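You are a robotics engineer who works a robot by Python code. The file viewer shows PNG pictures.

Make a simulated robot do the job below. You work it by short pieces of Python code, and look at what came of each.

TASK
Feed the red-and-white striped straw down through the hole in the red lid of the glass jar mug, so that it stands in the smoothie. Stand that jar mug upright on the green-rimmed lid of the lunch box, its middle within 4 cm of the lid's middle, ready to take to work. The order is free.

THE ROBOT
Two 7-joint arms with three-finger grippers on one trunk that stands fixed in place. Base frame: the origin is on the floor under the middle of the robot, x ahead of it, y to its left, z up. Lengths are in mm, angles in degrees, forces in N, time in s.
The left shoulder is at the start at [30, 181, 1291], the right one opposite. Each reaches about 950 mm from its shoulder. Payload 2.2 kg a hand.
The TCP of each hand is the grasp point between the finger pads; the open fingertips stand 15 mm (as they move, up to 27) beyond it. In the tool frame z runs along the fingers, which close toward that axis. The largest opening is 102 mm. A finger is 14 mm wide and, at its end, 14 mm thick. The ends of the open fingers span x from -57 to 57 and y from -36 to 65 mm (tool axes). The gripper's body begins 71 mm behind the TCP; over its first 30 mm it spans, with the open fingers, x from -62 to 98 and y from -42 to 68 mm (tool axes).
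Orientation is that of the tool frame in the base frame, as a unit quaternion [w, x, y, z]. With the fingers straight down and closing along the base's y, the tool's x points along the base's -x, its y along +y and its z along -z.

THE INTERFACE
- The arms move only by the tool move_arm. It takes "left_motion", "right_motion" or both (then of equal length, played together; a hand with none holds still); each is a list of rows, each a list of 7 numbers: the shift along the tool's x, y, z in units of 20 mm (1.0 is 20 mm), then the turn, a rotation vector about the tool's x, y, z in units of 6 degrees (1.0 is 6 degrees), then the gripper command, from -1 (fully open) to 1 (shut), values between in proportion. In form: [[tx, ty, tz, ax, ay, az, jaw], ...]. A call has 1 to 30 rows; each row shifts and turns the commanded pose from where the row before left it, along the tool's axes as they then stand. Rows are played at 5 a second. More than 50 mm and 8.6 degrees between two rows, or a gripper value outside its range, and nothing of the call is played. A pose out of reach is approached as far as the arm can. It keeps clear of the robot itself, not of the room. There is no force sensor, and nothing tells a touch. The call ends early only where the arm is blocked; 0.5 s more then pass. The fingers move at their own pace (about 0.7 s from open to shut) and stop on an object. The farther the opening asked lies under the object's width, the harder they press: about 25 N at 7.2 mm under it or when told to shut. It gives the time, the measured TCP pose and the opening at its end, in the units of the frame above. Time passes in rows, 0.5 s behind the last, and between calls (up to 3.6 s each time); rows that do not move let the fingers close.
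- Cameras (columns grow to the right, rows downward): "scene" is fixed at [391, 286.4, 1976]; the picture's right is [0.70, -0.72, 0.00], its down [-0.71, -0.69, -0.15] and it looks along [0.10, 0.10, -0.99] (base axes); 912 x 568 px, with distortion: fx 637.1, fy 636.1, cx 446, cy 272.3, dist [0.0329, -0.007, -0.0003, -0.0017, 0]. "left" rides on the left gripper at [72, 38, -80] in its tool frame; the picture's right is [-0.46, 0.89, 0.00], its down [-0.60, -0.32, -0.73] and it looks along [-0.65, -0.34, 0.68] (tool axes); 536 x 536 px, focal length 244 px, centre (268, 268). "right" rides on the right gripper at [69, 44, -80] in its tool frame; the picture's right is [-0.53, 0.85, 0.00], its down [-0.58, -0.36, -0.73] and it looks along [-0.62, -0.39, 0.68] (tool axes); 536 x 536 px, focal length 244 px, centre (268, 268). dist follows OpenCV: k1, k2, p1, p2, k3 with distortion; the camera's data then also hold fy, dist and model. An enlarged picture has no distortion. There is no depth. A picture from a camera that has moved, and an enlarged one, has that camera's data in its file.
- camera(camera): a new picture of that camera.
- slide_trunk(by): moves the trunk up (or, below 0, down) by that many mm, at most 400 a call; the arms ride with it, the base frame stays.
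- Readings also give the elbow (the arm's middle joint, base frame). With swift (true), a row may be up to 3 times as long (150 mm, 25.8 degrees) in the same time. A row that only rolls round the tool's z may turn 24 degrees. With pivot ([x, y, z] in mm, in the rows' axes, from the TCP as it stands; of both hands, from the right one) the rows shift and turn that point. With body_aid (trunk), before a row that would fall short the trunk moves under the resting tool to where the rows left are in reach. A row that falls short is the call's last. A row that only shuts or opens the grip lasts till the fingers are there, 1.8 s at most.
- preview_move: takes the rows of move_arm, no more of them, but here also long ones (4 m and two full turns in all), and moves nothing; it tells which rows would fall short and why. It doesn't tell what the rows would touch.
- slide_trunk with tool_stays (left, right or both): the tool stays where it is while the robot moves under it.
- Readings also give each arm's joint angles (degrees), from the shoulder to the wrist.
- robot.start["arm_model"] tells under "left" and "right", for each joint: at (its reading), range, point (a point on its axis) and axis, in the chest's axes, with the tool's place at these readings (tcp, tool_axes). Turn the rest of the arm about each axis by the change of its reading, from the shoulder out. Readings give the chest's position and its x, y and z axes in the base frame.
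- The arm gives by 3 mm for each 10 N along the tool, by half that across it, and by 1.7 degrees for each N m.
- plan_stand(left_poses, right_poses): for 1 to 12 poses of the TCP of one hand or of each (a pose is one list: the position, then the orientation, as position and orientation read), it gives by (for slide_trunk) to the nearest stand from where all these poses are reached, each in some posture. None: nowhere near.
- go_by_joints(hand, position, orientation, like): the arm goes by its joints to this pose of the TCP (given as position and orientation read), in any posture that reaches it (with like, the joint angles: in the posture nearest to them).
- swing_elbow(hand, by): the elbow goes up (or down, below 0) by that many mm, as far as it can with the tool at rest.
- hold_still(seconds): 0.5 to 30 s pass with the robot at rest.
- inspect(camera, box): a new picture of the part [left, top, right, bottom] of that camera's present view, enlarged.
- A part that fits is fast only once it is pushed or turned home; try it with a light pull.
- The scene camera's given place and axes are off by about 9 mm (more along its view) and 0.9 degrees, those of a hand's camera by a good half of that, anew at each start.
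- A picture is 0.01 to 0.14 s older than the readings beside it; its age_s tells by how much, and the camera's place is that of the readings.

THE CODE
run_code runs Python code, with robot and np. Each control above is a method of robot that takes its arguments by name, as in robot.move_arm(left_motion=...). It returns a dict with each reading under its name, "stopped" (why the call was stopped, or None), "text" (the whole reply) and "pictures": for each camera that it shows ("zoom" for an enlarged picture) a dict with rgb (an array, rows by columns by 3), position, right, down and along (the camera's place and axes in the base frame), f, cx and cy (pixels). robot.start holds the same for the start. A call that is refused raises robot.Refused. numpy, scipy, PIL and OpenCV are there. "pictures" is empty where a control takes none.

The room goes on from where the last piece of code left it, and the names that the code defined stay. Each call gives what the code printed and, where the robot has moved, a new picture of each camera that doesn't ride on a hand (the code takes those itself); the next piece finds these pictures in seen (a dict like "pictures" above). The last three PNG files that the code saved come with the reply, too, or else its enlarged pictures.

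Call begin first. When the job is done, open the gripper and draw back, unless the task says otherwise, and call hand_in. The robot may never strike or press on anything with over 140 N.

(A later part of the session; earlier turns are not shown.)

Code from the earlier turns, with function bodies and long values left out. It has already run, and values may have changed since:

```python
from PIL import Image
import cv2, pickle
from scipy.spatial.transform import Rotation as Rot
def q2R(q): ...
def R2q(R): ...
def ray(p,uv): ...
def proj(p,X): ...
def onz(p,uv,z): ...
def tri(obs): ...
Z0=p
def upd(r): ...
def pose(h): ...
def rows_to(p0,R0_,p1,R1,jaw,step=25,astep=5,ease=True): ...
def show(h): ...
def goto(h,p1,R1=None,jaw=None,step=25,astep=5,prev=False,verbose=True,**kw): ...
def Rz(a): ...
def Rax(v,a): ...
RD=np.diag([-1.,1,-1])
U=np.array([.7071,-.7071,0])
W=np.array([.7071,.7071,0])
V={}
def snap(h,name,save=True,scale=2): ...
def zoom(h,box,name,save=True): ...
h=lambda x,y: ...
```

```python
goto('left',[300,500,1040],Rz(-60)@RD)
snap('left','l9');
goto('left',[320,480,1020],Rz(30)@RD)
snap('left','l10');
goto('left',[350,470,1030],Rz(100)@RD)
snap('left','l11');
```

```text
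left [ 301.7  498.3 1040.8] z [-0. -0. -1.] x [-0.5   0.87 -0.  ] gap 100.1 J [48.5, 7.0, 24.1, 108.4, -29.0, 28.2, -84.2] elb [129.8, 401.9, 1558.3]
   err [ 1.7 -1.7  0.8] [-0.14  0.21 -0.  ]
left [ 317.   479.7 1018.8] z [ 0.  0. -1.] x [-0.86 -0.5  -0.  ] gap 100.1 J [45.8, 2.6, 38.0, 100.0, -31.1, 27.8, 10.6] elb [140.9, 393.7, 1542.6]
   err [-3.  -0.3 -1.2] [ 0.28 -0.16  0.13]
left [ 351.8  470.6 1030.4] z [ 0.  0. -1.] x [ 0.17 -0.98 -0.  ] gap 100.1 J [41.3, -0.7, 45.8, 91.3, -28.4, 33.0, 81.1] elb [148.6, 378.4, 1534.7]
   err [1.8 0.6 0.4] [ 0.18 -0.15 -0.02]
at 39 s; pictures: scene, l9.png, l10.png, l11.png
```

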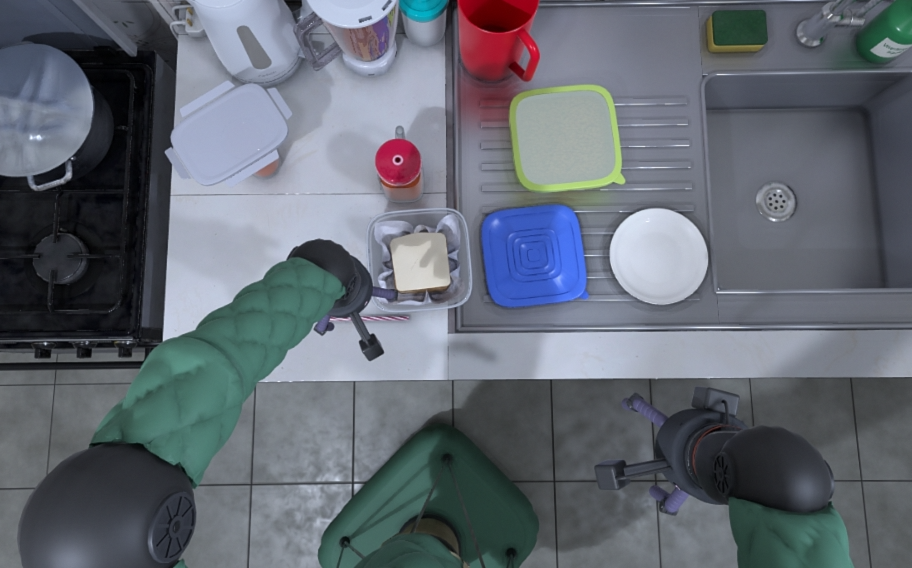

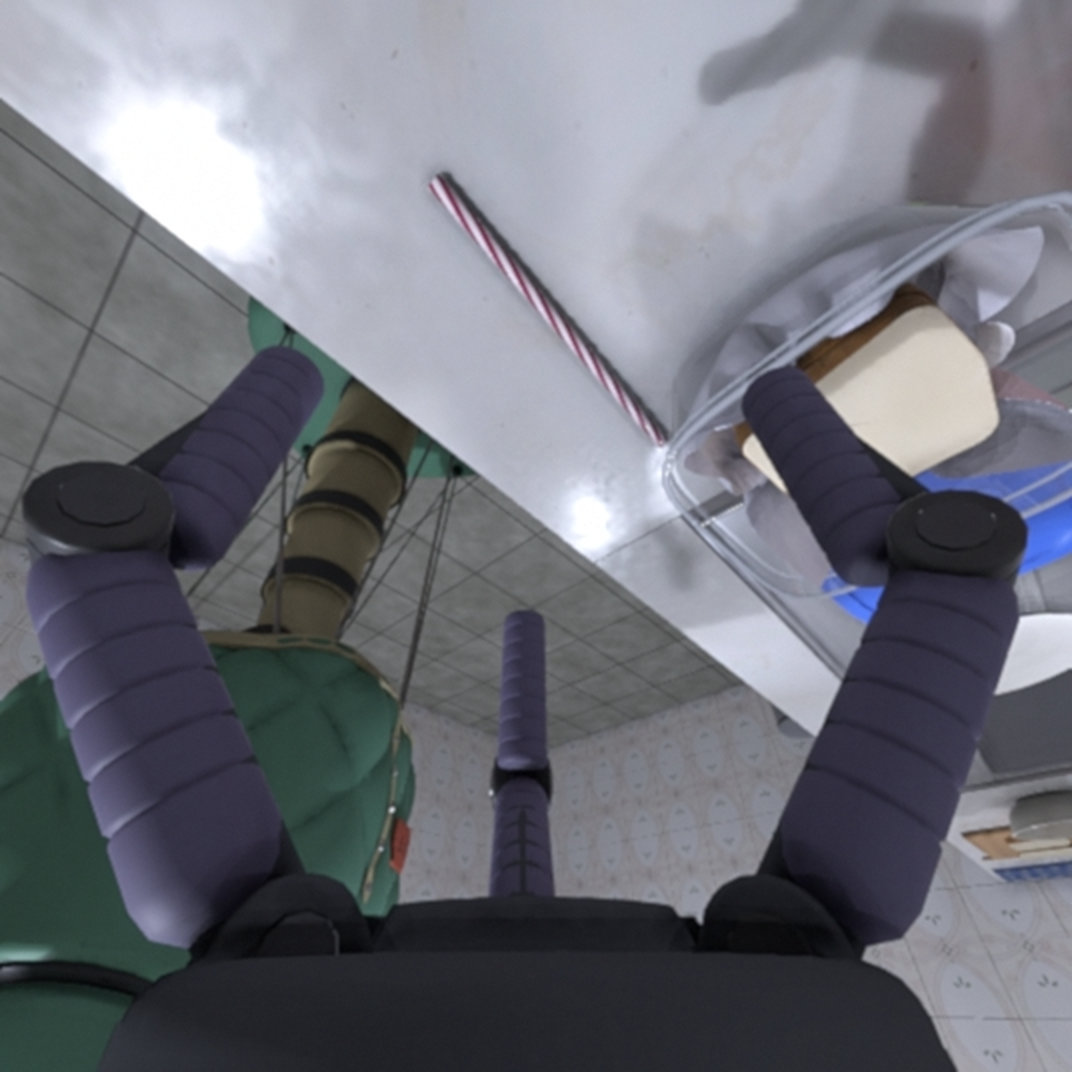

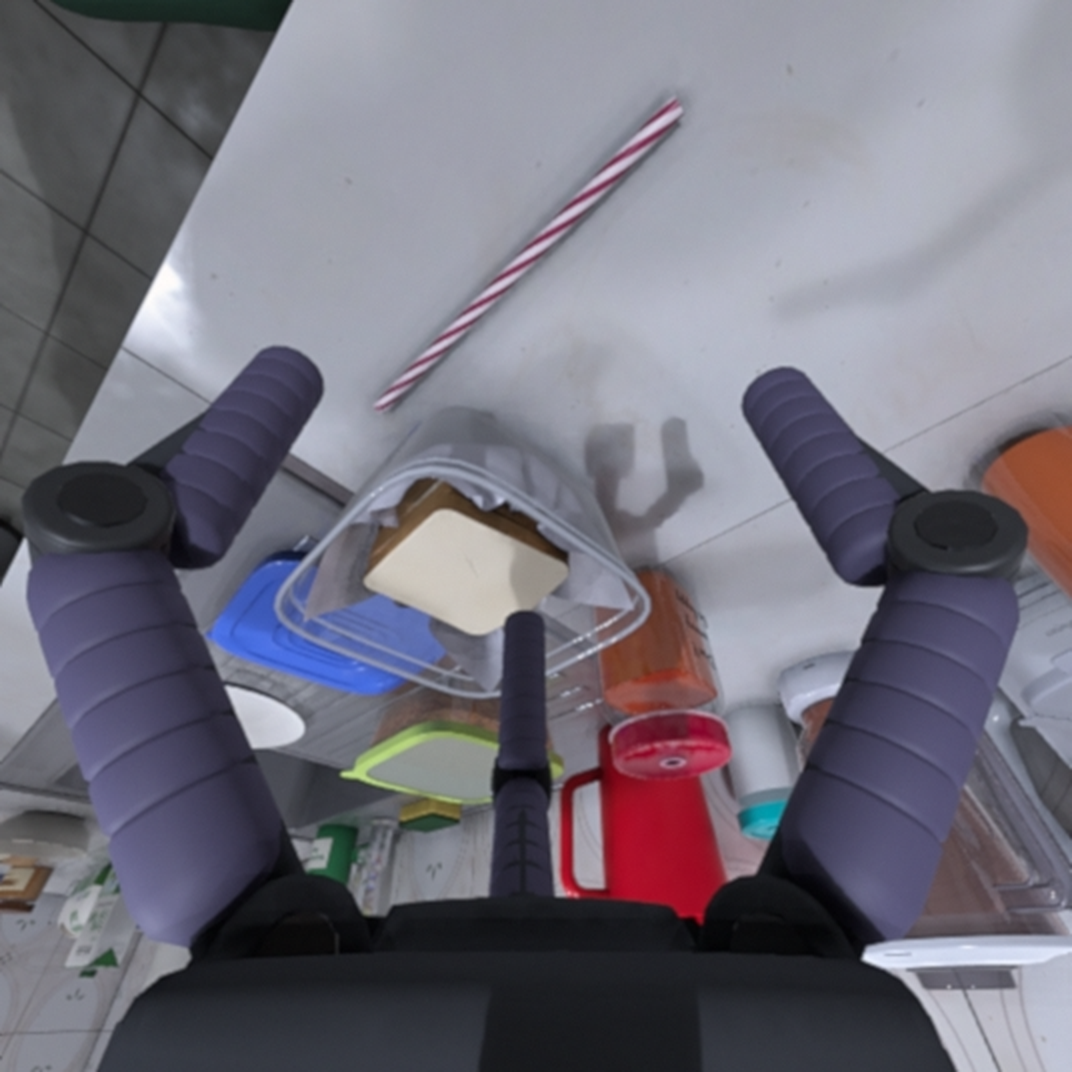

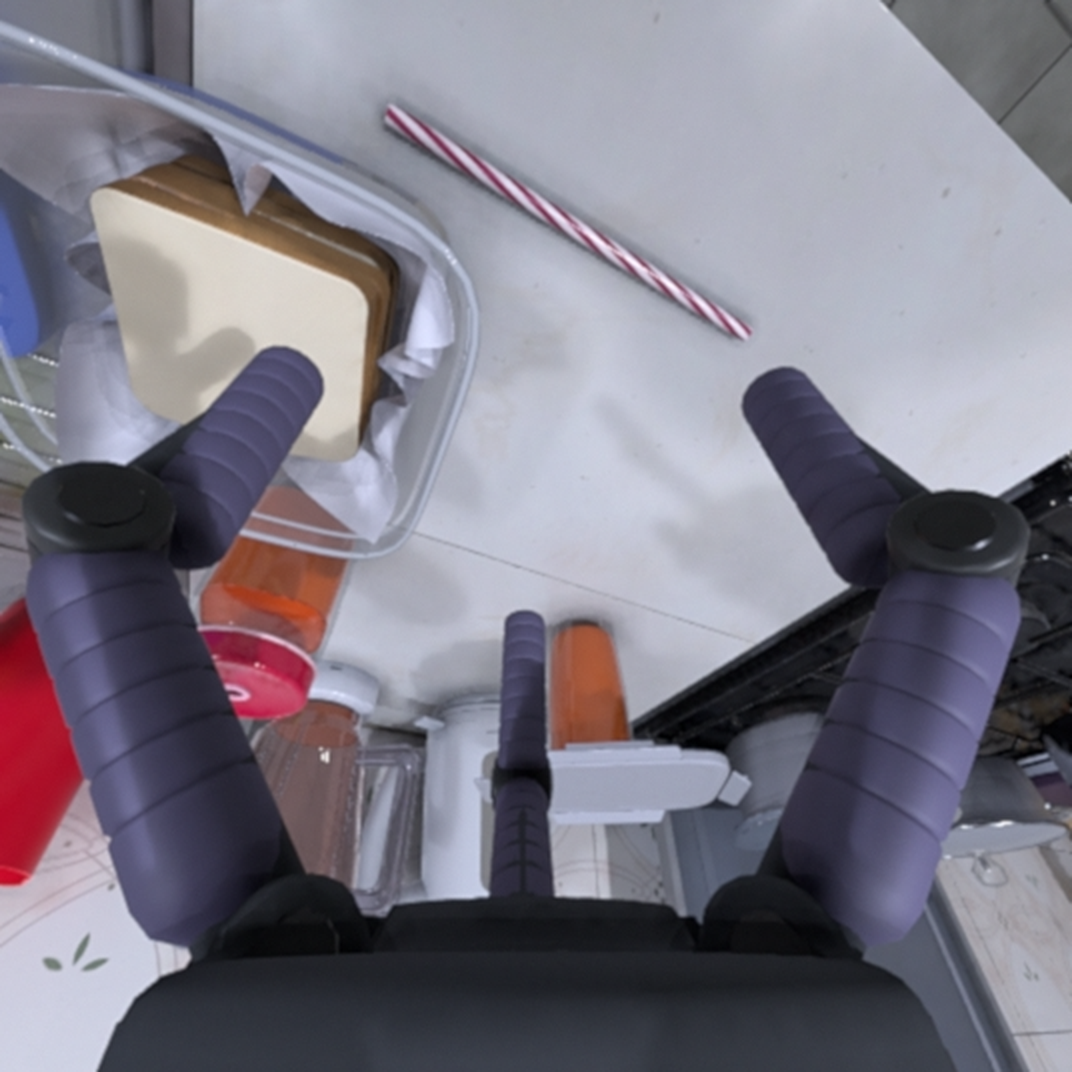

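```python
from scipy.optimize import least_squares
F={
'hole':{'l0':(714,296),'l1':(768,480),'l2':(619,354),'l3':(630,456),'l4':(574,502),'l10':(672,762),'l11':(236,694)},
'gtab':{'l0':(535,547),'l1':(546,662),'l2':(454,627),'l6':(372,370),'l10':(341,775)},
'blue':{'l0':(482,411),'l1':(489,530),'l2':(371,472),'l3':(166,201)},
'bread':{'l1':(525,381),'l2':(335,249),'l3':(517,35),'l4':(797,206),'l8':(575,200),'l10':(472,574)},
'sA':{'l9':(438,183),'l10':(677,105),'l11':(748,335),'l4':(999,339)},
'sB':{'l10':(379,409),'l11':(388,113),'l4':(942,56)},
'sp1':{'l1':(680,64),'l3':(905,22),'l8':(208,177),'l9':(973,65)},
'sp2':{'l9':(395,54),'l10':(789,69),'l11':(946,191)},
'sp3':{'l10':(348,181),'l11':(657,18)},
'seam':{'l0':(284,202),'l1':(264,337),'l2':(50,216),'l8':(684,456),'l9':(596,563),'l10':(121,347)},
'leaf':{'l3':(605,843),'l4':(384,852)},
'rib1':{'l6':(737,26),'l3':(411,359),'l4':(426,195)},
}
OBS=[(f,v,np.array(h(*uv))) for f,d in F.items() for v,uv in d.items()]
OBS+=[('hole','l2z',np.array([206.5,259.])),('hole','l4z',np.array([269,317.]))]
V['Z0']=Z0
OBS+=[('hole','sj',np.array([444,259.])),('gtab','Z0',np.array([771,251.])),('blue','Z0',np.array([585,398.])),('bread','Z0',np.array([341,418.])),('sA','Z0',np.array([112,528.])),('sB','Z0',np.array([333,525.])),('seam','s1',np.array([448,379.]))]
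def camR(p): return np.stack([p['right'],p['down'],p['along']],1)
def corr(p,cal):
    q=dict(p);C=camR(p)
    if 'tcp' in p:
        R=p['R'];q['position']=p['position']+R@cal[:3];C=R@Rot.from_rotvec(np.radians(cal[3:6])).as_matrix()@R.T@C
    else:
        q['position']=p['position']+cal[:3];C=Rot.from_rotvec(np.radians(cal[3:6])).as_matrix()@C
    q['right'],q['down'],q['along']=C.T
    return q
def BA(OBS,verbose=True):
    fs=sorted({o[0] for o in OBS})
    X0=np.array([tri([(V[v],uv) for f,v,uv in OBS if f==g])[0] for g in fs])
    keys=sorted({tuple(V[v]['tcp']) for f,v,uv in OBS if 'tcp' in V[v]})
    def res(x,pr=False):
        X=x[12:12+3*len(fs)].reshape(-1,3);D=x[12+3*len(fs):].reshape(-1,6);out=[]
        cams={}
        for v in {o[1] for o in OBS}:
            p=V[v]
            cams[v]=corr(p,x[:6]+D[keys.index(tuple(p['tcp']))]) if 'tcp' in p else corr(p,x[6:12])
        for f,v,uv in OBS:
            p=cams[v];Xc=camR(p).T@(X[fs.index(f)]-p['position'])
            e=(np.array([p['cx'],p['cy']])+p['f']*Xc[:2]/Xc[2]-uv) if 'dist' not in p else proj(p,X[fs.index(f)])[0]-uv
            sg=.5 if p['f']<300 else 1.
            if pr and np.abs(e/sg).max()>2: print(f,v,e)
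            out+=list(e/sg)
        out+=list(x[:3]/3)+list(x[3:6]/.35)+list(x[6:9]/7)+list(x[9:12]/.6)+list((D/np.array([.4,.4,.4,.1,.1,.1])).ravel())
        return np.array(out)
    s=least_squares(res,np.r_[np.zeros(12),X0.ravel(),np.zeros(6*len(keys))],loss='soft_l1',f_scale=1.5)
    res(s.x,True);sd=np.sqrt(np.diag(np.linalg.inv(s.jac.T@s.jac)))
    print('cost',s.cost,len(OBS),'left',s.x[:6],sd[:6],'scene',s.x[6:12],sd[6:12])
    P={f:s.x[12+3*i:15+3*i] for i,f in enumerate(fs)}
    for i,f in enumerate(fs):print(f,P[f],sd[12+3*i:15+3*i])
    return s.x[:6],s.x[6:12],P
CL,CS,P=BA(OBS)
```

```text
bread l3 [ 0.09 -2.91]
bread l8 [ 2.39 -0.9 ]
sA l9 [-0.07 -1.44]
sA l4 [ 1.32 -0.4 ]
sp1 l1 [ 0.28 59.85]
sp1 l3 [-0.4  19.95]
sp1 l8 [-7.11  3.49]
sp1 l9 [-34.74  -0.02]
sp2 l10 [ 0.03 -1.7 ]
sp2 l11 [-88.12  97.7 ]
leaf l3 [0.1  5.55]
leaf l4 [ 0.07 -1.34]
bread Z0 [-0.8  -2.16]
sB Z0 [-2.05  1.08]
cost 1020.2181734732116 58 left [-0.04 -1.17 -0.65 -0.51  0.02 -0.15] [0.66 0.71 2.87 0.13 0.12 0.13] scene [-2.49  5.82 -5.28  0.16  0.79  0.19] [5.14 6.36 3.59 0.33 0.27 0.17]
blue [617.41 321.09 870.82] [1.15 1.02 3.7 ]
bread [456.91 452.22 923.1 ] [0.48 0.49 3.09]
gtab [801.67 295.15 927.79] [1.52 1.08 3.6 ]
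hole [553.26 576.81 994.98] [0.47 0.47 2.97]
leaf [ 627.55  597.89 1152.04] [0.83 1.38 3.1 ]
rib1 [641.87 470.02 854.36] [0.7  0.78 3.6 ]
sA [257.58 530.54 867.73] [0.65 0.63 3.31]
sB [388.05 399.74 866.65] [0.54 0.53 3.1 ]
seam [360.52 276.93 861.14] [0.74 1.1  3.22]
sp1 [389.11 575.03 947.93] [1.26 0.59 3.94]
sp2 [245.46 567.53 864.49] [0.89 0.72 3.82]
sp3 [286.42 406.08 861.44] [0.57 0.64 3.37]
at 39 s; pictures: none, as the robot has not moved
```

```python
OBS=[o for o in OBS if o[0] not in('leaf','sp1') and not(o[0]=='sp2' and o[1]=='l11') and not (o[0]=='bread' and o[1] in('l3','l8'))]
CL,CS,P=BA(OBS)
def zoomat(hn,X,name,half=45,save=True):
    p=snap(hn,name+'_full',False)
    pc=corr(p,CL) if hn=='left' else (corr(p,CS) if hn=='scene' else corr(p,CR))
    u,v=proj(pc,X)[0]
    H,Wd=p['rgb'].shape[:2]
    u=np.clip(u,half,Wd-half);v=np.clip(v,half,H-half)
    return zoom(hn,[u-half,v-half,u+half,v+half],name,save)
CR=np.zeros(6)
goto('left',[400,500,1100],Rz(70)@RD)
Rt=Rax([-.5,.87,0],-0)@Rz(70)@RD
# tool leaned so that the fingers point along +U (camera on the side)
Rt=Rax(W,-40)@Rz(70)@RD
print(Rt[:,2])
goto('left',[440,520,1100],Rt,prev=True)
Rt2=Rax(U,35)@Rz(-110)@RD
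print(Rt2[:,2]);goto('left',[530,560,1100],Rt2,prev=True)
```

```text
bread l10 [ 0.13 -1.81]
sA l9 [-1.53 -0.32]
cost 36.48030472498826 49 left [ 0.62  0.09 -0.57 -0.36  0.03 -0.24] [0.62 0.64 2.85 0.11 0.1  0.12] scene [-4.62  6.72 -4.32  0.11  0.7   0.29] [5.24 6.52 3.52 0.34 0.27 0.16]
blue [617.26 321.36 870.65] [1.13 1.   3.68]
bread [456.17 451.71 921.67] [0.49 0.46 3.07]
gtab [801.62 295.62 927.9 ] [1.45 1.04 3.48]
hole [552.32 577.51 994.54] [0.43 0.44 2.94]
rib1 [641.64 470.49 853.  ] [0.63 0.77 3.6 ]
sA [256.63 530.76 865.72] [0.61 0.51 3.11]
sB [387.66 399.28 865.91] [0.52 0.49 3.05]
seam [360.08 276.64 861.53] [0.67 1.03 3.16]
sp2 [245.33 569.32 860.39] [0.62 0.62 3.39]
sp3 [285.78 405.29 859.98] [0.55 0.58 3.28]
left [ 398.9  500.9 1100.1] z [-0.  0. -1.] x [-0.34 -0.94  0.  ] gap 100.1 J [37.8, 3.4, 35.0, 86.0, -22.6, 45.0, 46.7] elb [156.6, 377.8, 1551.1]
   err [-1.1  0.9  0.1] [0.03 0.16 0.05]
[ 0.45 -0.45 -0.77]
every row is in reach
[ 0.41  0.41 -0.82]
left hand would fall short: row 19, 20, 21, 22, 23 (row 19: joint 3, 7 at its end (1 is at the shoulder); short by 5.0 mm and 6.0 degrees; another posture of the arm reaches the last pose; with body_aid the robot looks for a place from which the rows are in reach)
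at 41 s; pictures: scene
```

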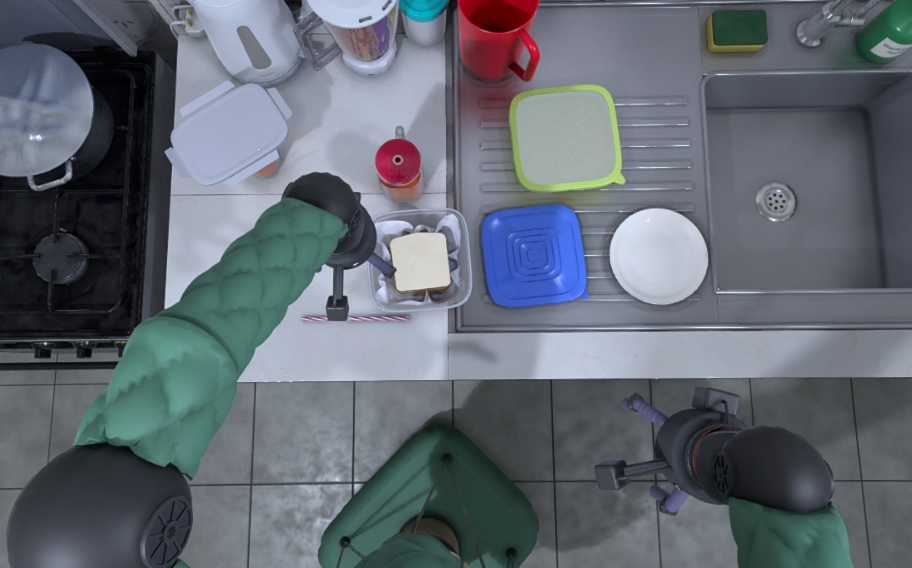

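```python
goto('left',[440,520,1100],Rt)
zoomat('left',P['hole'],'t1h');zoomat('left',P['sA'],'t1a',save=False)
Image.fromarray(V['t1h_full']['rgb']).resize((1072,1072),Image.LANCZOS).save('t1.png')
Rt3=Rax(W,-35)@Rz(-110)@RD
goto('left',[440,520,1110],Rax(W,-35)@Rz(-20)@RD)
goto('left',[440,520,1110],Rt3)
snap('left','t2');
```

```text
left [ 441.8  521.  1101.4] z [ 0.45 -0.45 -0.77] x [-0.42 -0.87  0.27] gap 100.1 J [53.9, 13.5, 32.1, 76.0, 34.4, 55.0, -8.5] elb [150.4, 433.1, 1505.6]
   err [1.8 1.  1.4] [ 0.18  0.17 -0.36]
left [ 438.7  517.9 1108.4] z [ 0.41 -0.41 -0.81] x [-0.82  0.22 -0.52] gap 100.1 J [52.1, 8.0, 38.2, 73.0, 28.9, 53.9, -92.1] elb [144.5, 416.8, 1510.5]
   err [-1.3 -2.1 -1.6] [-0.56 -0.18  0.32]
left [ 440.1  521.  1110.2] z [ 0.4  -0.4  -0.82] x [ 0.4   0.89 -0.24] gap 100.1 J [51.8, -8.8, 87.1, 22.8, 23.9, 69.8, -172.9] elb [131.3, 363.2, 1421.0]
   err [0.1 1.  0.2] [ 0.11  0.09 -0.05]
at 53 s; pictures: scene, t1h.png, t1.png, t2.png
```

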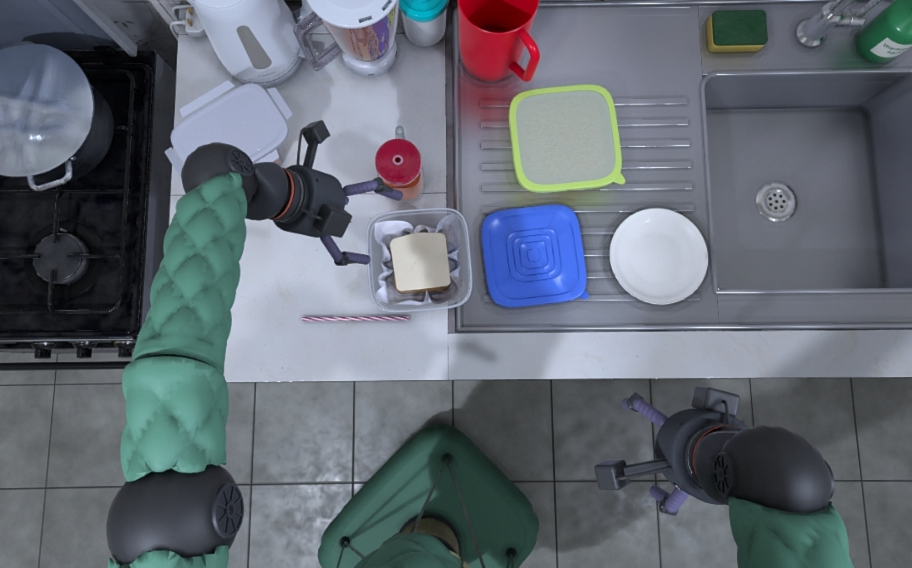

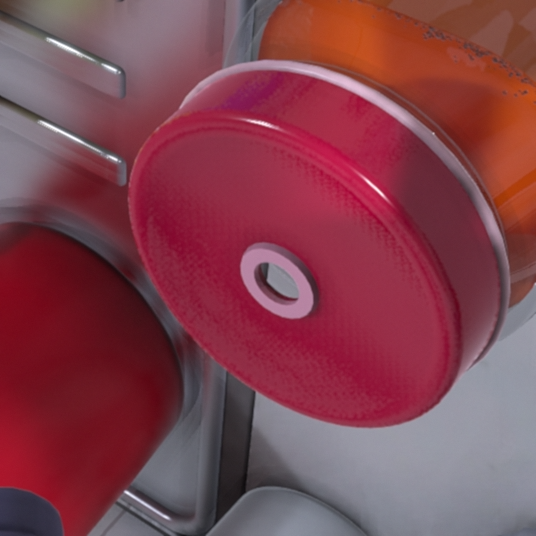

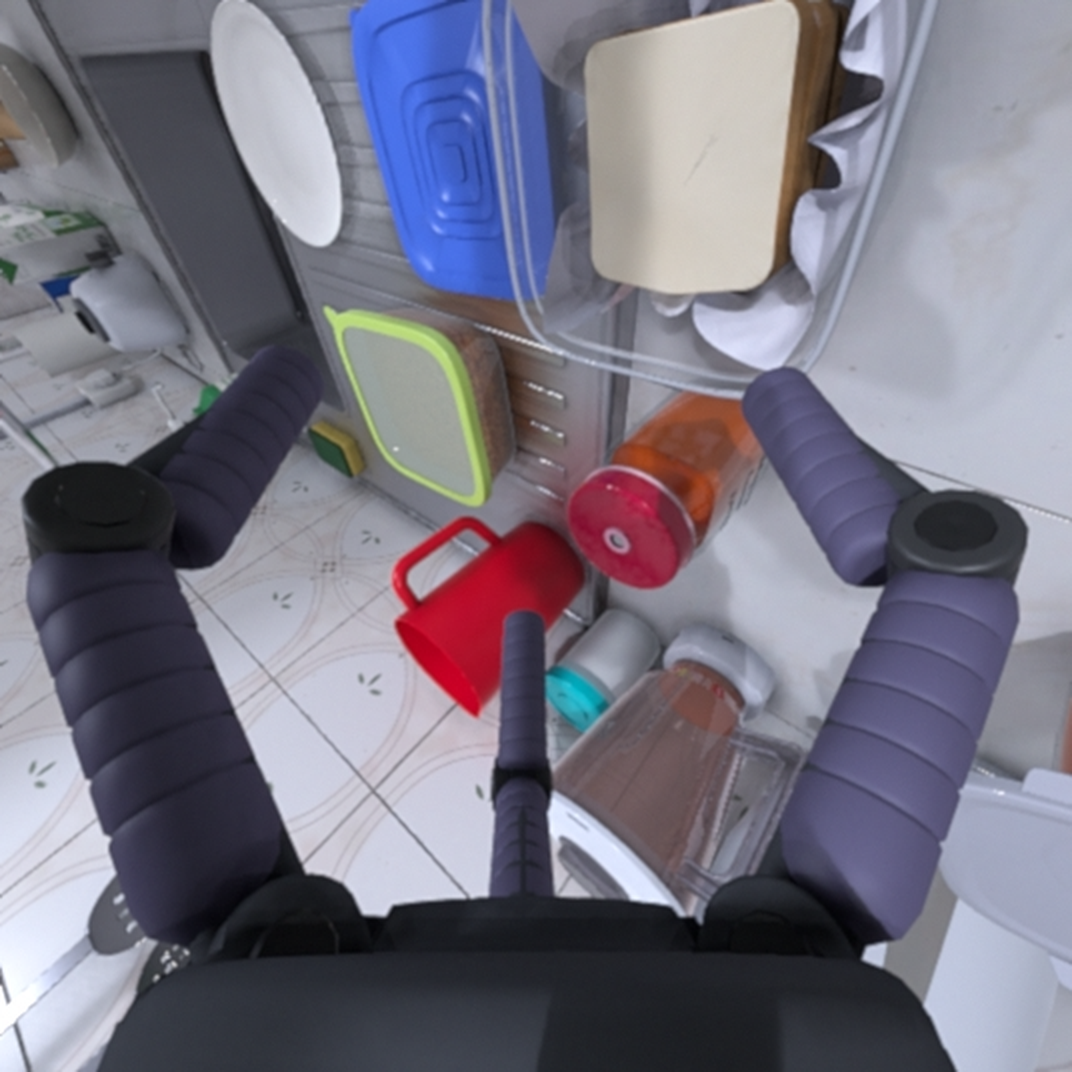

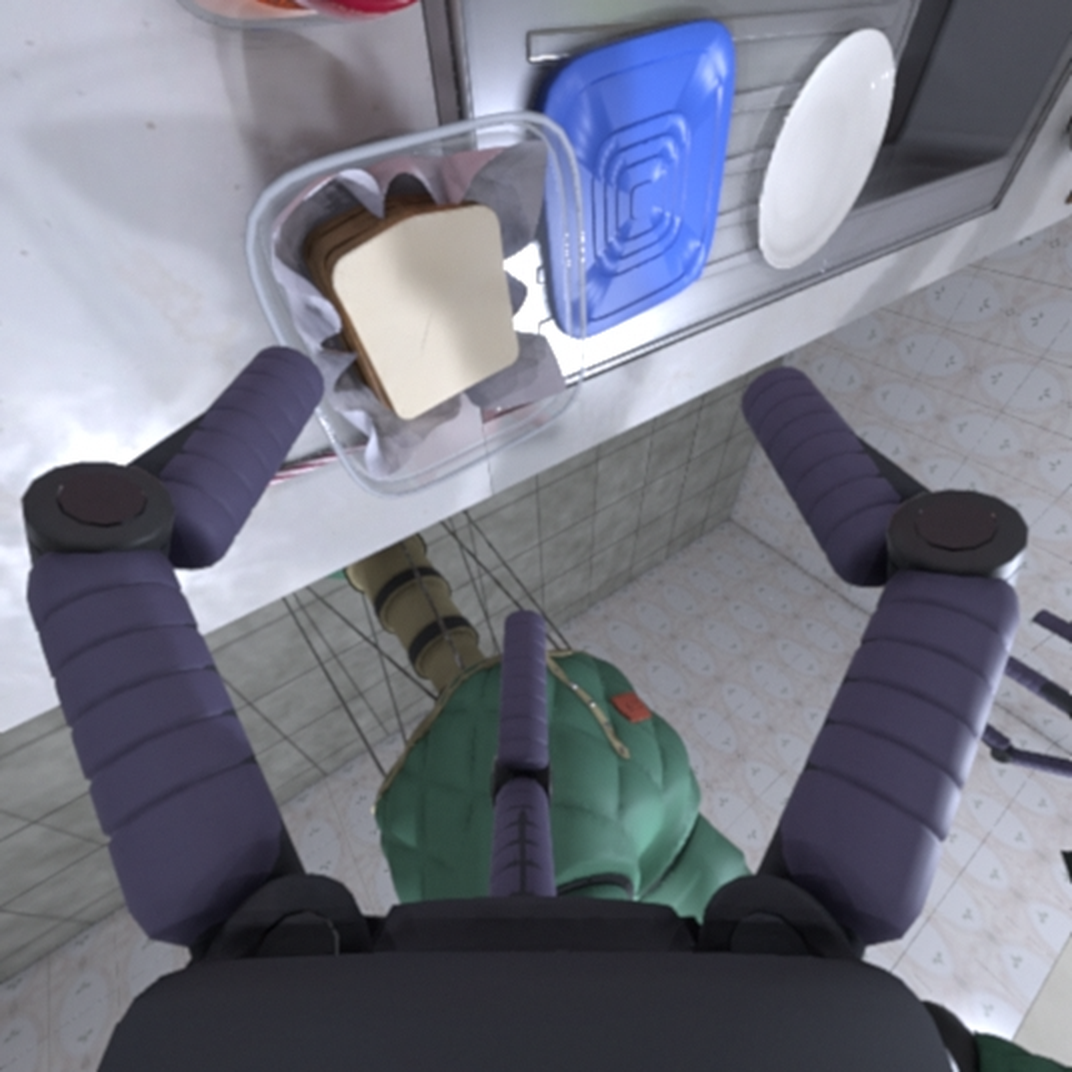

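```python
goto('left',[440,520,1110],Rax(W,-35)@Rz(-20)@RD)
zoomat('left',P['hole'],'t3h')
Image.fromarray(V['t3h_full']['rgb']).resize((1072,1072),Image.LANCZOS).save('t3.png')
goto('left',[500,540,1110],Rax(U,35)@Rz(40)@RD)
zoomat('left',P['hole'],'t4h')
```

```text
left [ 439.7  521.1 1110.4] z [ 0.4  -0.4  -0.82] x [-0.82  0.23 -0.52] gap 100.1 J [51.9, -6.8, 77.4, 35.4, 24.6, 65.4, -85.1] elb [134.5, 375.5, 1447.8]
   err [-0.3  1.1  0.4] [ 0.08  0.12 -0.06]
left [ 499.3  539.9 1109.6] z [ 0.4   0.4  -0.82] x [-0.64 -0.52 -0.57] gap 100.1 J [33.3, -22.3, 91.1, 45.5, -48.9, 25.8, 39.2] elb [128.0, 312.4, 1463.2]
   err [-0.7 -0.1 -0.4] [-0.07  0.18 -0.03]
at 62 s; pictures: scene, t3h.png, t3.png, t4h.png
```

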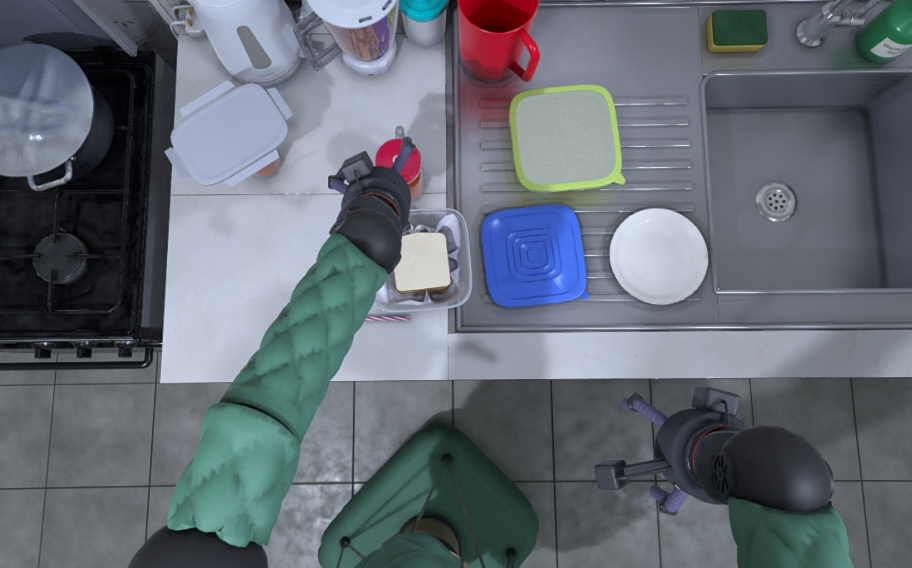

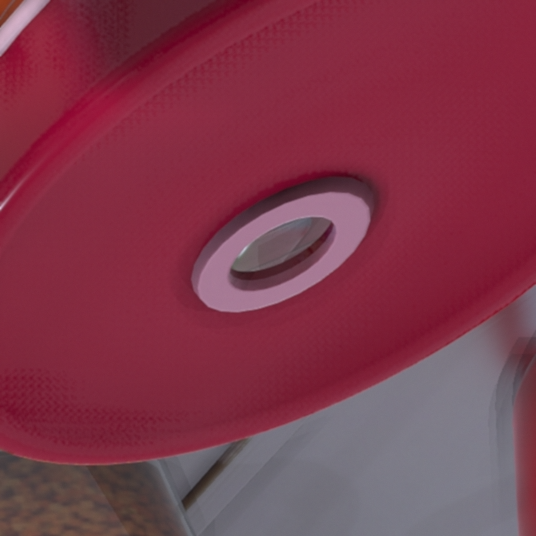

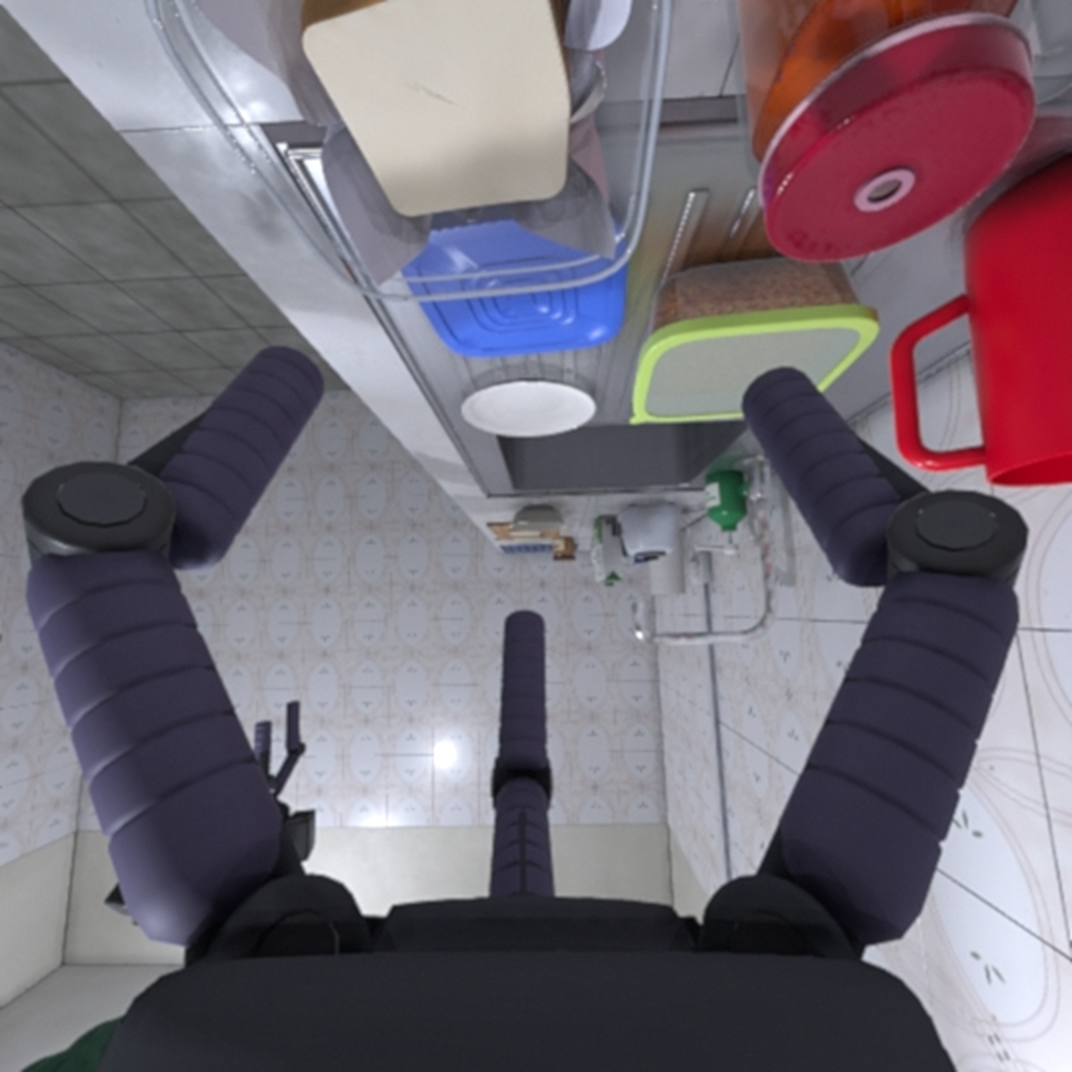

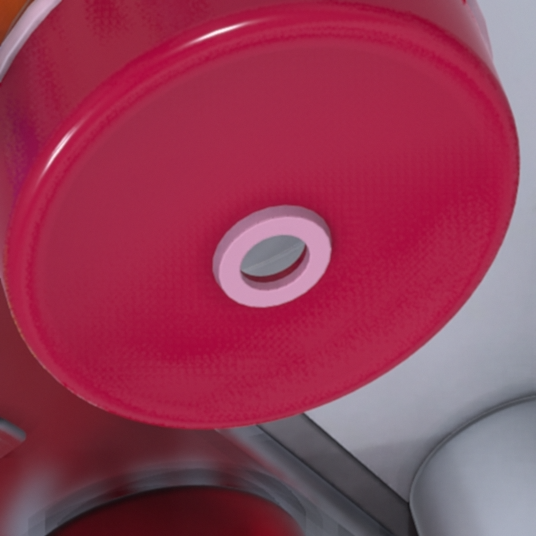

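```python
A=np.array
OBS+=[('hole','t1h',A([277,281.])),('hole','t3h',A([282,252.])),('hole','t4h',A([274,262.])),
('gtab','t1h_full',A(h(324,308))),('blue','t1h_full',A(h(452,162))),('bread','t1h_full',A(h(703,157))),('bread','t2',A(h(428,329))),('seam','t2',A(h(492,495))),
('bread','t3h_full',A(h(428,92))),('seam','t3h_full',A(h(119,131))),('gtab','t3h_full',A(h(630,421))),('rib1','t3h_full',A(h(689,190)))]
CL,CS,P=BA(OBS)
def cam(n,side='left'):
    p=V[n]; return corr(p,(CL if side=='left' else CR) if 'tcp' in p else CS)
def topdown(n,c,z,half=110,s=3,side='left'):
    p=cam(n,side);g=np.arange(-half,half,1/s)
    uu,ww=np.meshgrid(g,-g)
    X=np.array([c[0],c[1],z])+uu[...,None]*U+ww[...,None]*W
    m=proj(p,X.reshape(-1,3)).reshape(len(g),len(g),2).astype(np.float32)
    return cv2.remap(p['rgb'],m[...,0],m[...,1],cv2.INTER_CUBIC)
c=onz(cam('s1'),(565,138),928);print(c)
ims=[topdown(n,c,928,110,2) for n in ['sl','l6','l2','l0','l5','t1h_full']]
im=np.vstack([np.hstack(ims[:3]),np.hstack(ims[3:])]).copy()
for i in range(3):
  for j in range(2): cv2.drawMarker(im,(220+440*i,220+440*j),(255,0,0))
Image.fromarray(im).save('td.png')
c=P['hole']
ims=[topdown(n,c,c[2],55,4) for n in ['sj','l2z','l4z','t1h','t3h','t4h']]
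im=np.vstack([np.hstack(ims[:3]),np.hstack(ims[3:])]).copy()
Image.fromarray(im).save('td2.png')
```

```text
hole l1 [1.08 0.21]
blue l1 [-0.15  1.53]
bread l1 [-1.16 -0.52]
bread l10 [ 0.07 -3.63]
sA l9 [-1.51 -0.4 ]
rib1 l3 [-1.81  0.1 ]
bread t2 [-1.32  2.53]
bread t3h_full [4.17 0.73]
rib1 t3h_full [ 1.91 -0.17]
cost 79.90111929909406 61 left [ 0.36 -0.3   1.24 -0.42  0.12 -0.35] [0.5  0.58 0.74 0.1  0.08 0.1 ] scene [-3.85  6.55 -4.67  0.12  0.75  0.34] [5.07 6.53 2.48 0.34 0.27 0.15]
blue [617.41 321.71 869.51] [1.02 0.89 1.92]
bread [455.63 451.78 917.13] [0.41 0.39 0.95]
gtab [802.71 295.88 923.82] [1.27 0.91 1.46]
hole [552.54 578.27 992.13] [0.4  0.35 0.7 ]
rib1 [640.77 468.89 856.57] [0.57 0.55 1.18]
sA [256.44 530.75 863.41] [0.58 0.49 1.32]
sB [387.76 399.23 863.78] [0.49 0.45 1.22]
seam [360.22 277.05 859.61] [0.55 0.94 1.31]
sp2 [245.04 569.33 858.29] [0.58 0.6  1.91]
sp3 [285.82 405.15 857.74] [0.52 0.55 1.68]
[789.25 421.12 928.  ]
at 62 s; pictures: td.png, td2.png
```

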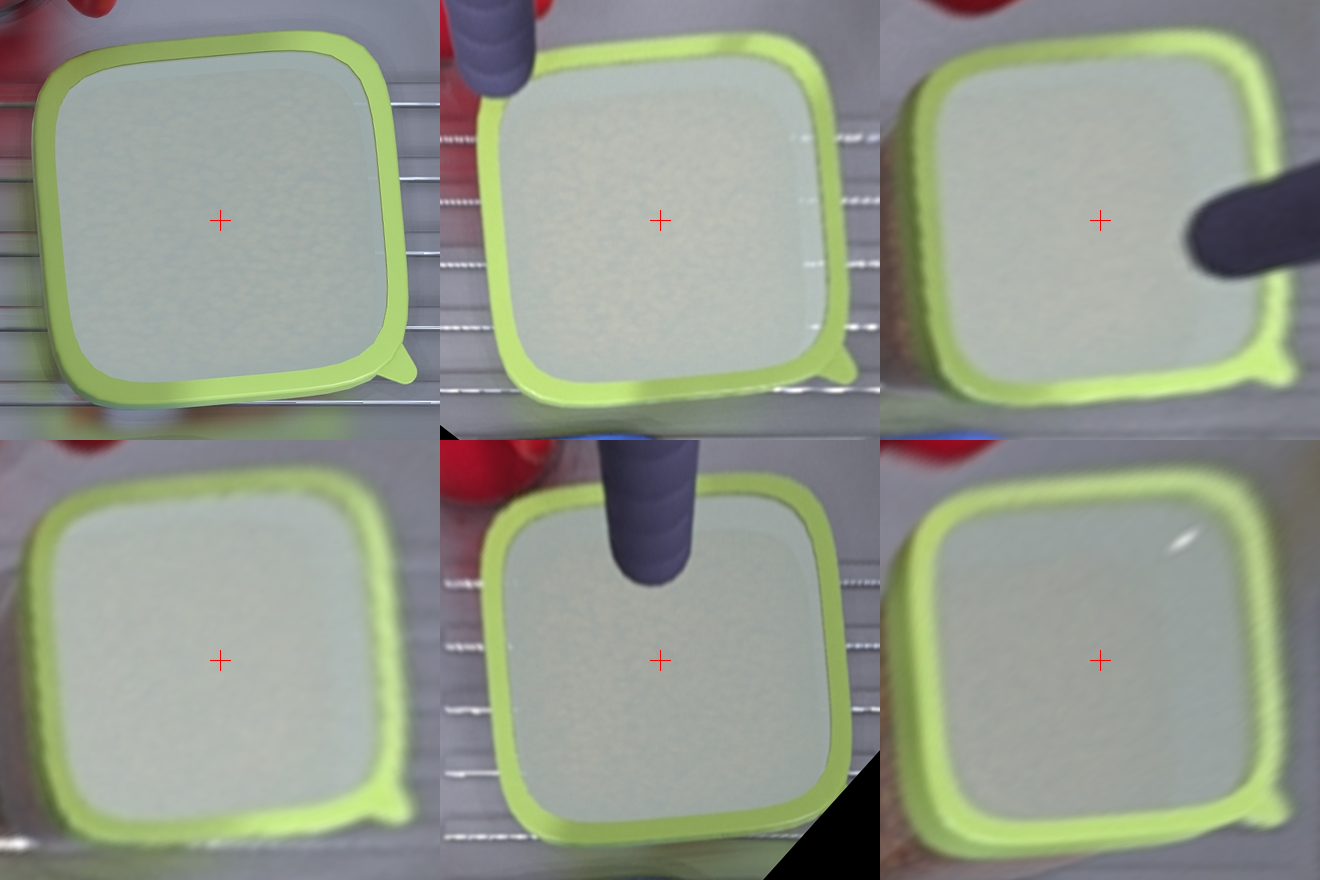

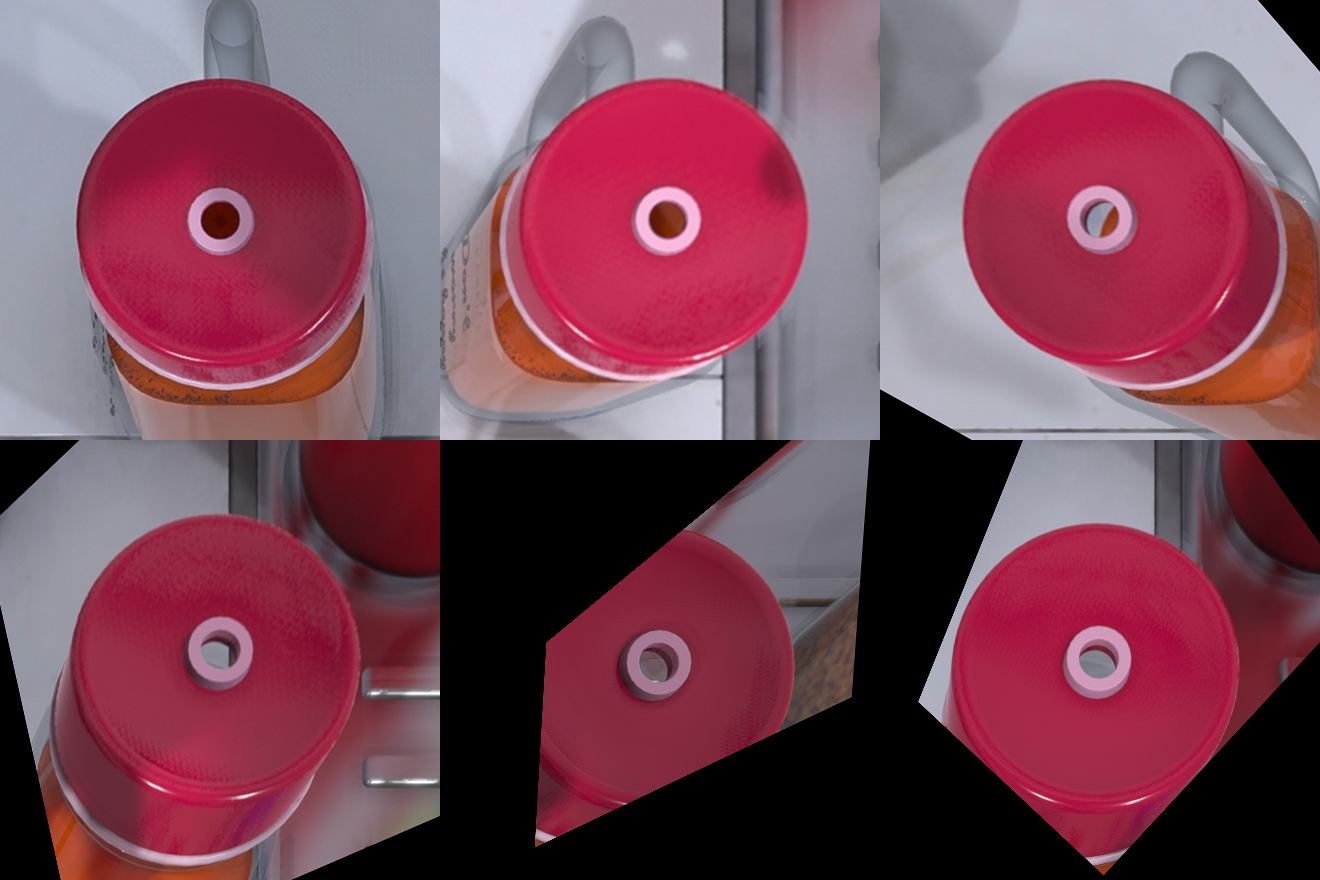

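```python
LB=np.array([790,421,928.])
def Rtool(az,tilt,roll): 
    a=np.radians(az);return Rax([np.sin(a),-np.cos(a),0],tilt)@Rz(az+roll)@RD
goto('left',[410,590,1090],Rtool(-5,40,28))
goto('left',[420,590,1000],Rtool(-5,40,28))
zoomat('left',P['hole']-[0,0,45],'side1',half=100)
zoomat('left',P['hole']-[0,0,15],'side2',half=50)
Image.fromarray(V['side1_full']['rgb']).resize((1072,1072),Image.LANCZOS).save('sidef.png')
```

```text
left [ 411.7  590.2 1090.9] z [ 0.65 -0.05 -0.76] x [-0.71 -0.41 -0.57] gap 100.1 J [60.1, -13.5, 72.7, 57.7, 47.2, 38.5, -76.0] elb [98.4, 376.2, 1478.0]
   err [1.7 0.2 0.9] [ 0.04 -0.38  0.15]
left [419.3 589.8 999.9] z [ 0.64 -0.06 -0.77] x [-0.72 -0.41 -0.57] gap 100.1 J [61.0, -1.4, 76.3, 48.8, 53.5, 34.9, -84.9] elb [121.2, 403.1, 1421.8]
   err [-0.7 -0.2 -0.1] [-0.18 -0.04 -0.11]
at 66 s; pictures: scene, side1.png, side2.png, sidef.png
```

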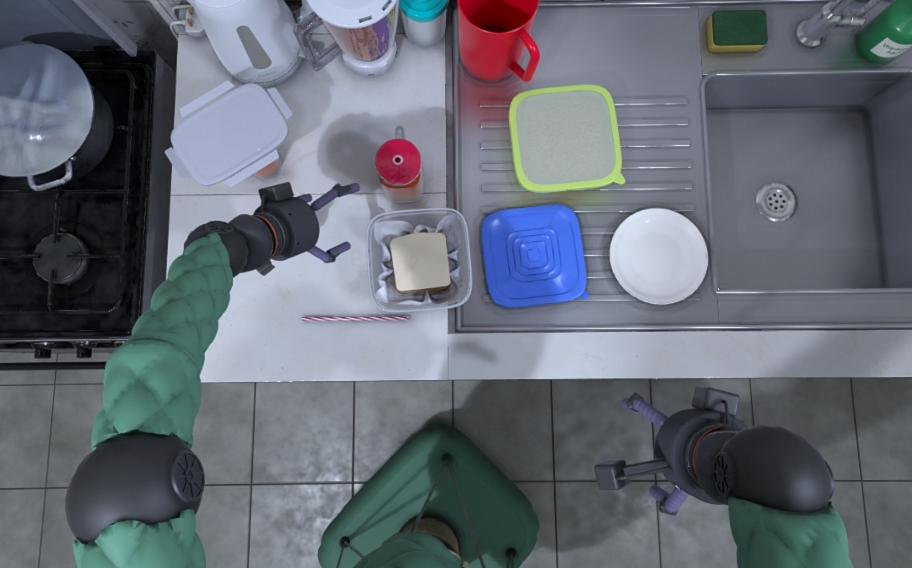

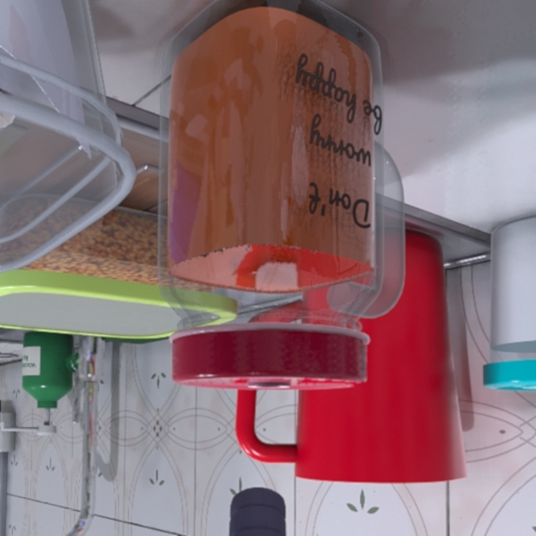

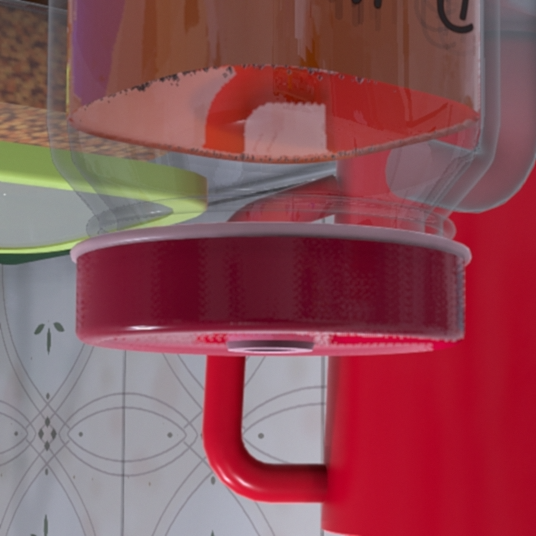

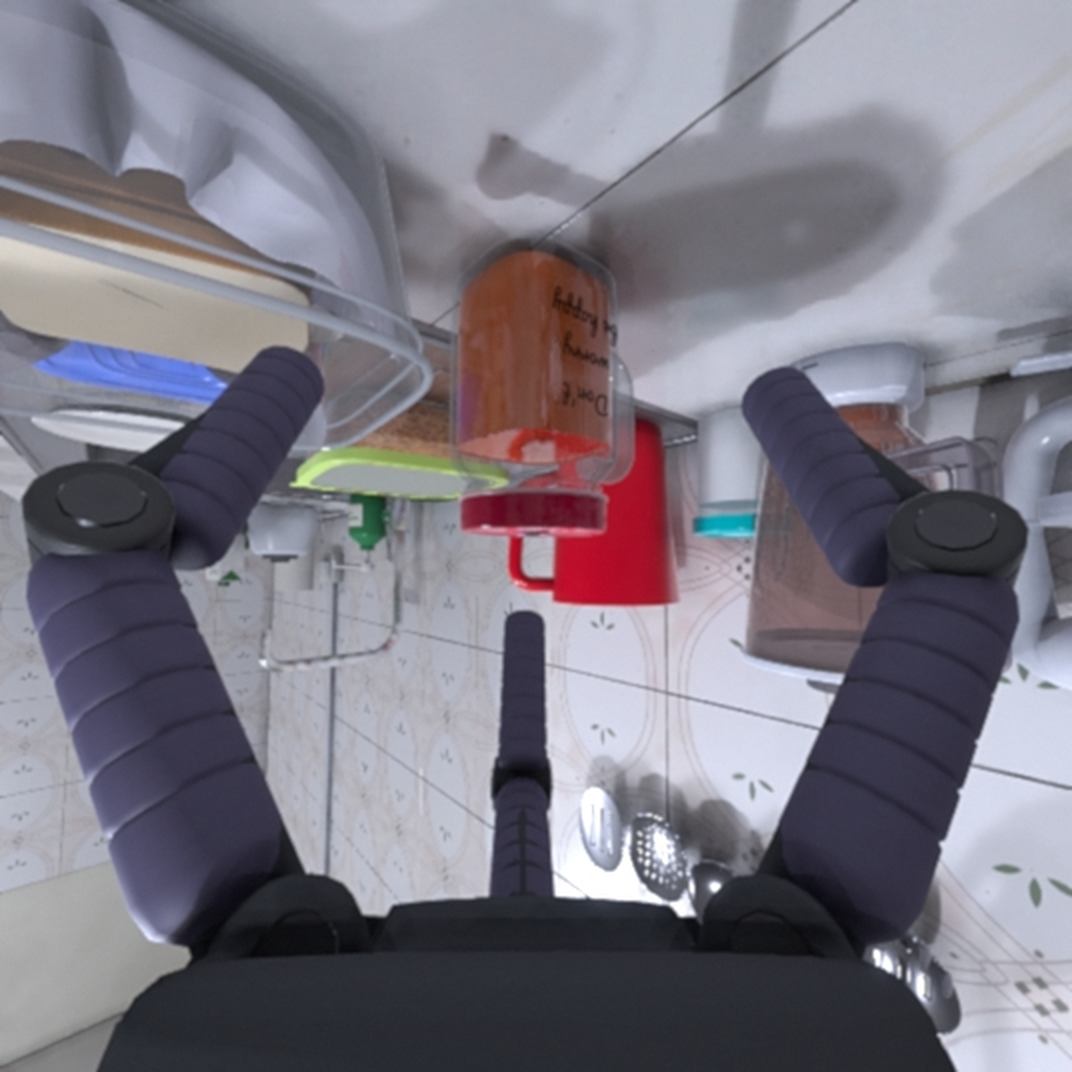

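```python
goto('left',[420,540,1150],Rtool(-5,30,28))
tR=Rtool(-70,30,28)
goto('left',[450,250,1215],tR,prev=True)
r=goto('left',[450,250,1215],tR)
pr,Rr=pose('right')
zoomat('left',pr+[0,0,20],'f0',half=90)
```

```text
left [ 420.2  538.1 1148. ] z [ 0.49 -0.04 -0.87] x [-0.8  -0.4  -0.44] gap 100.1 J [49.6, -19.7, 61.8, 72.3, 21.2, 35.2, -46.1] elb [89.0, 344.0, 1537.9]
   err [ 0.2 -1.9 -2. ] [0.38 0.21 0.02]
every row is in reach
left [ 450.5  252.7 1217.1] z [ 0.17 -0.47 -0.87] x [-0.7   0.56 -0.44] gap 100.1 J [18.1, -24.0, 62.1, 77.6, 13.0, 58.1, -68.3] elb [98.4, 301.6, 1563.6]
   err [0.5 2.7 2.1] [-0.04  0.08 -0.15]
at 72 s; pictures: scene, f0.png
```

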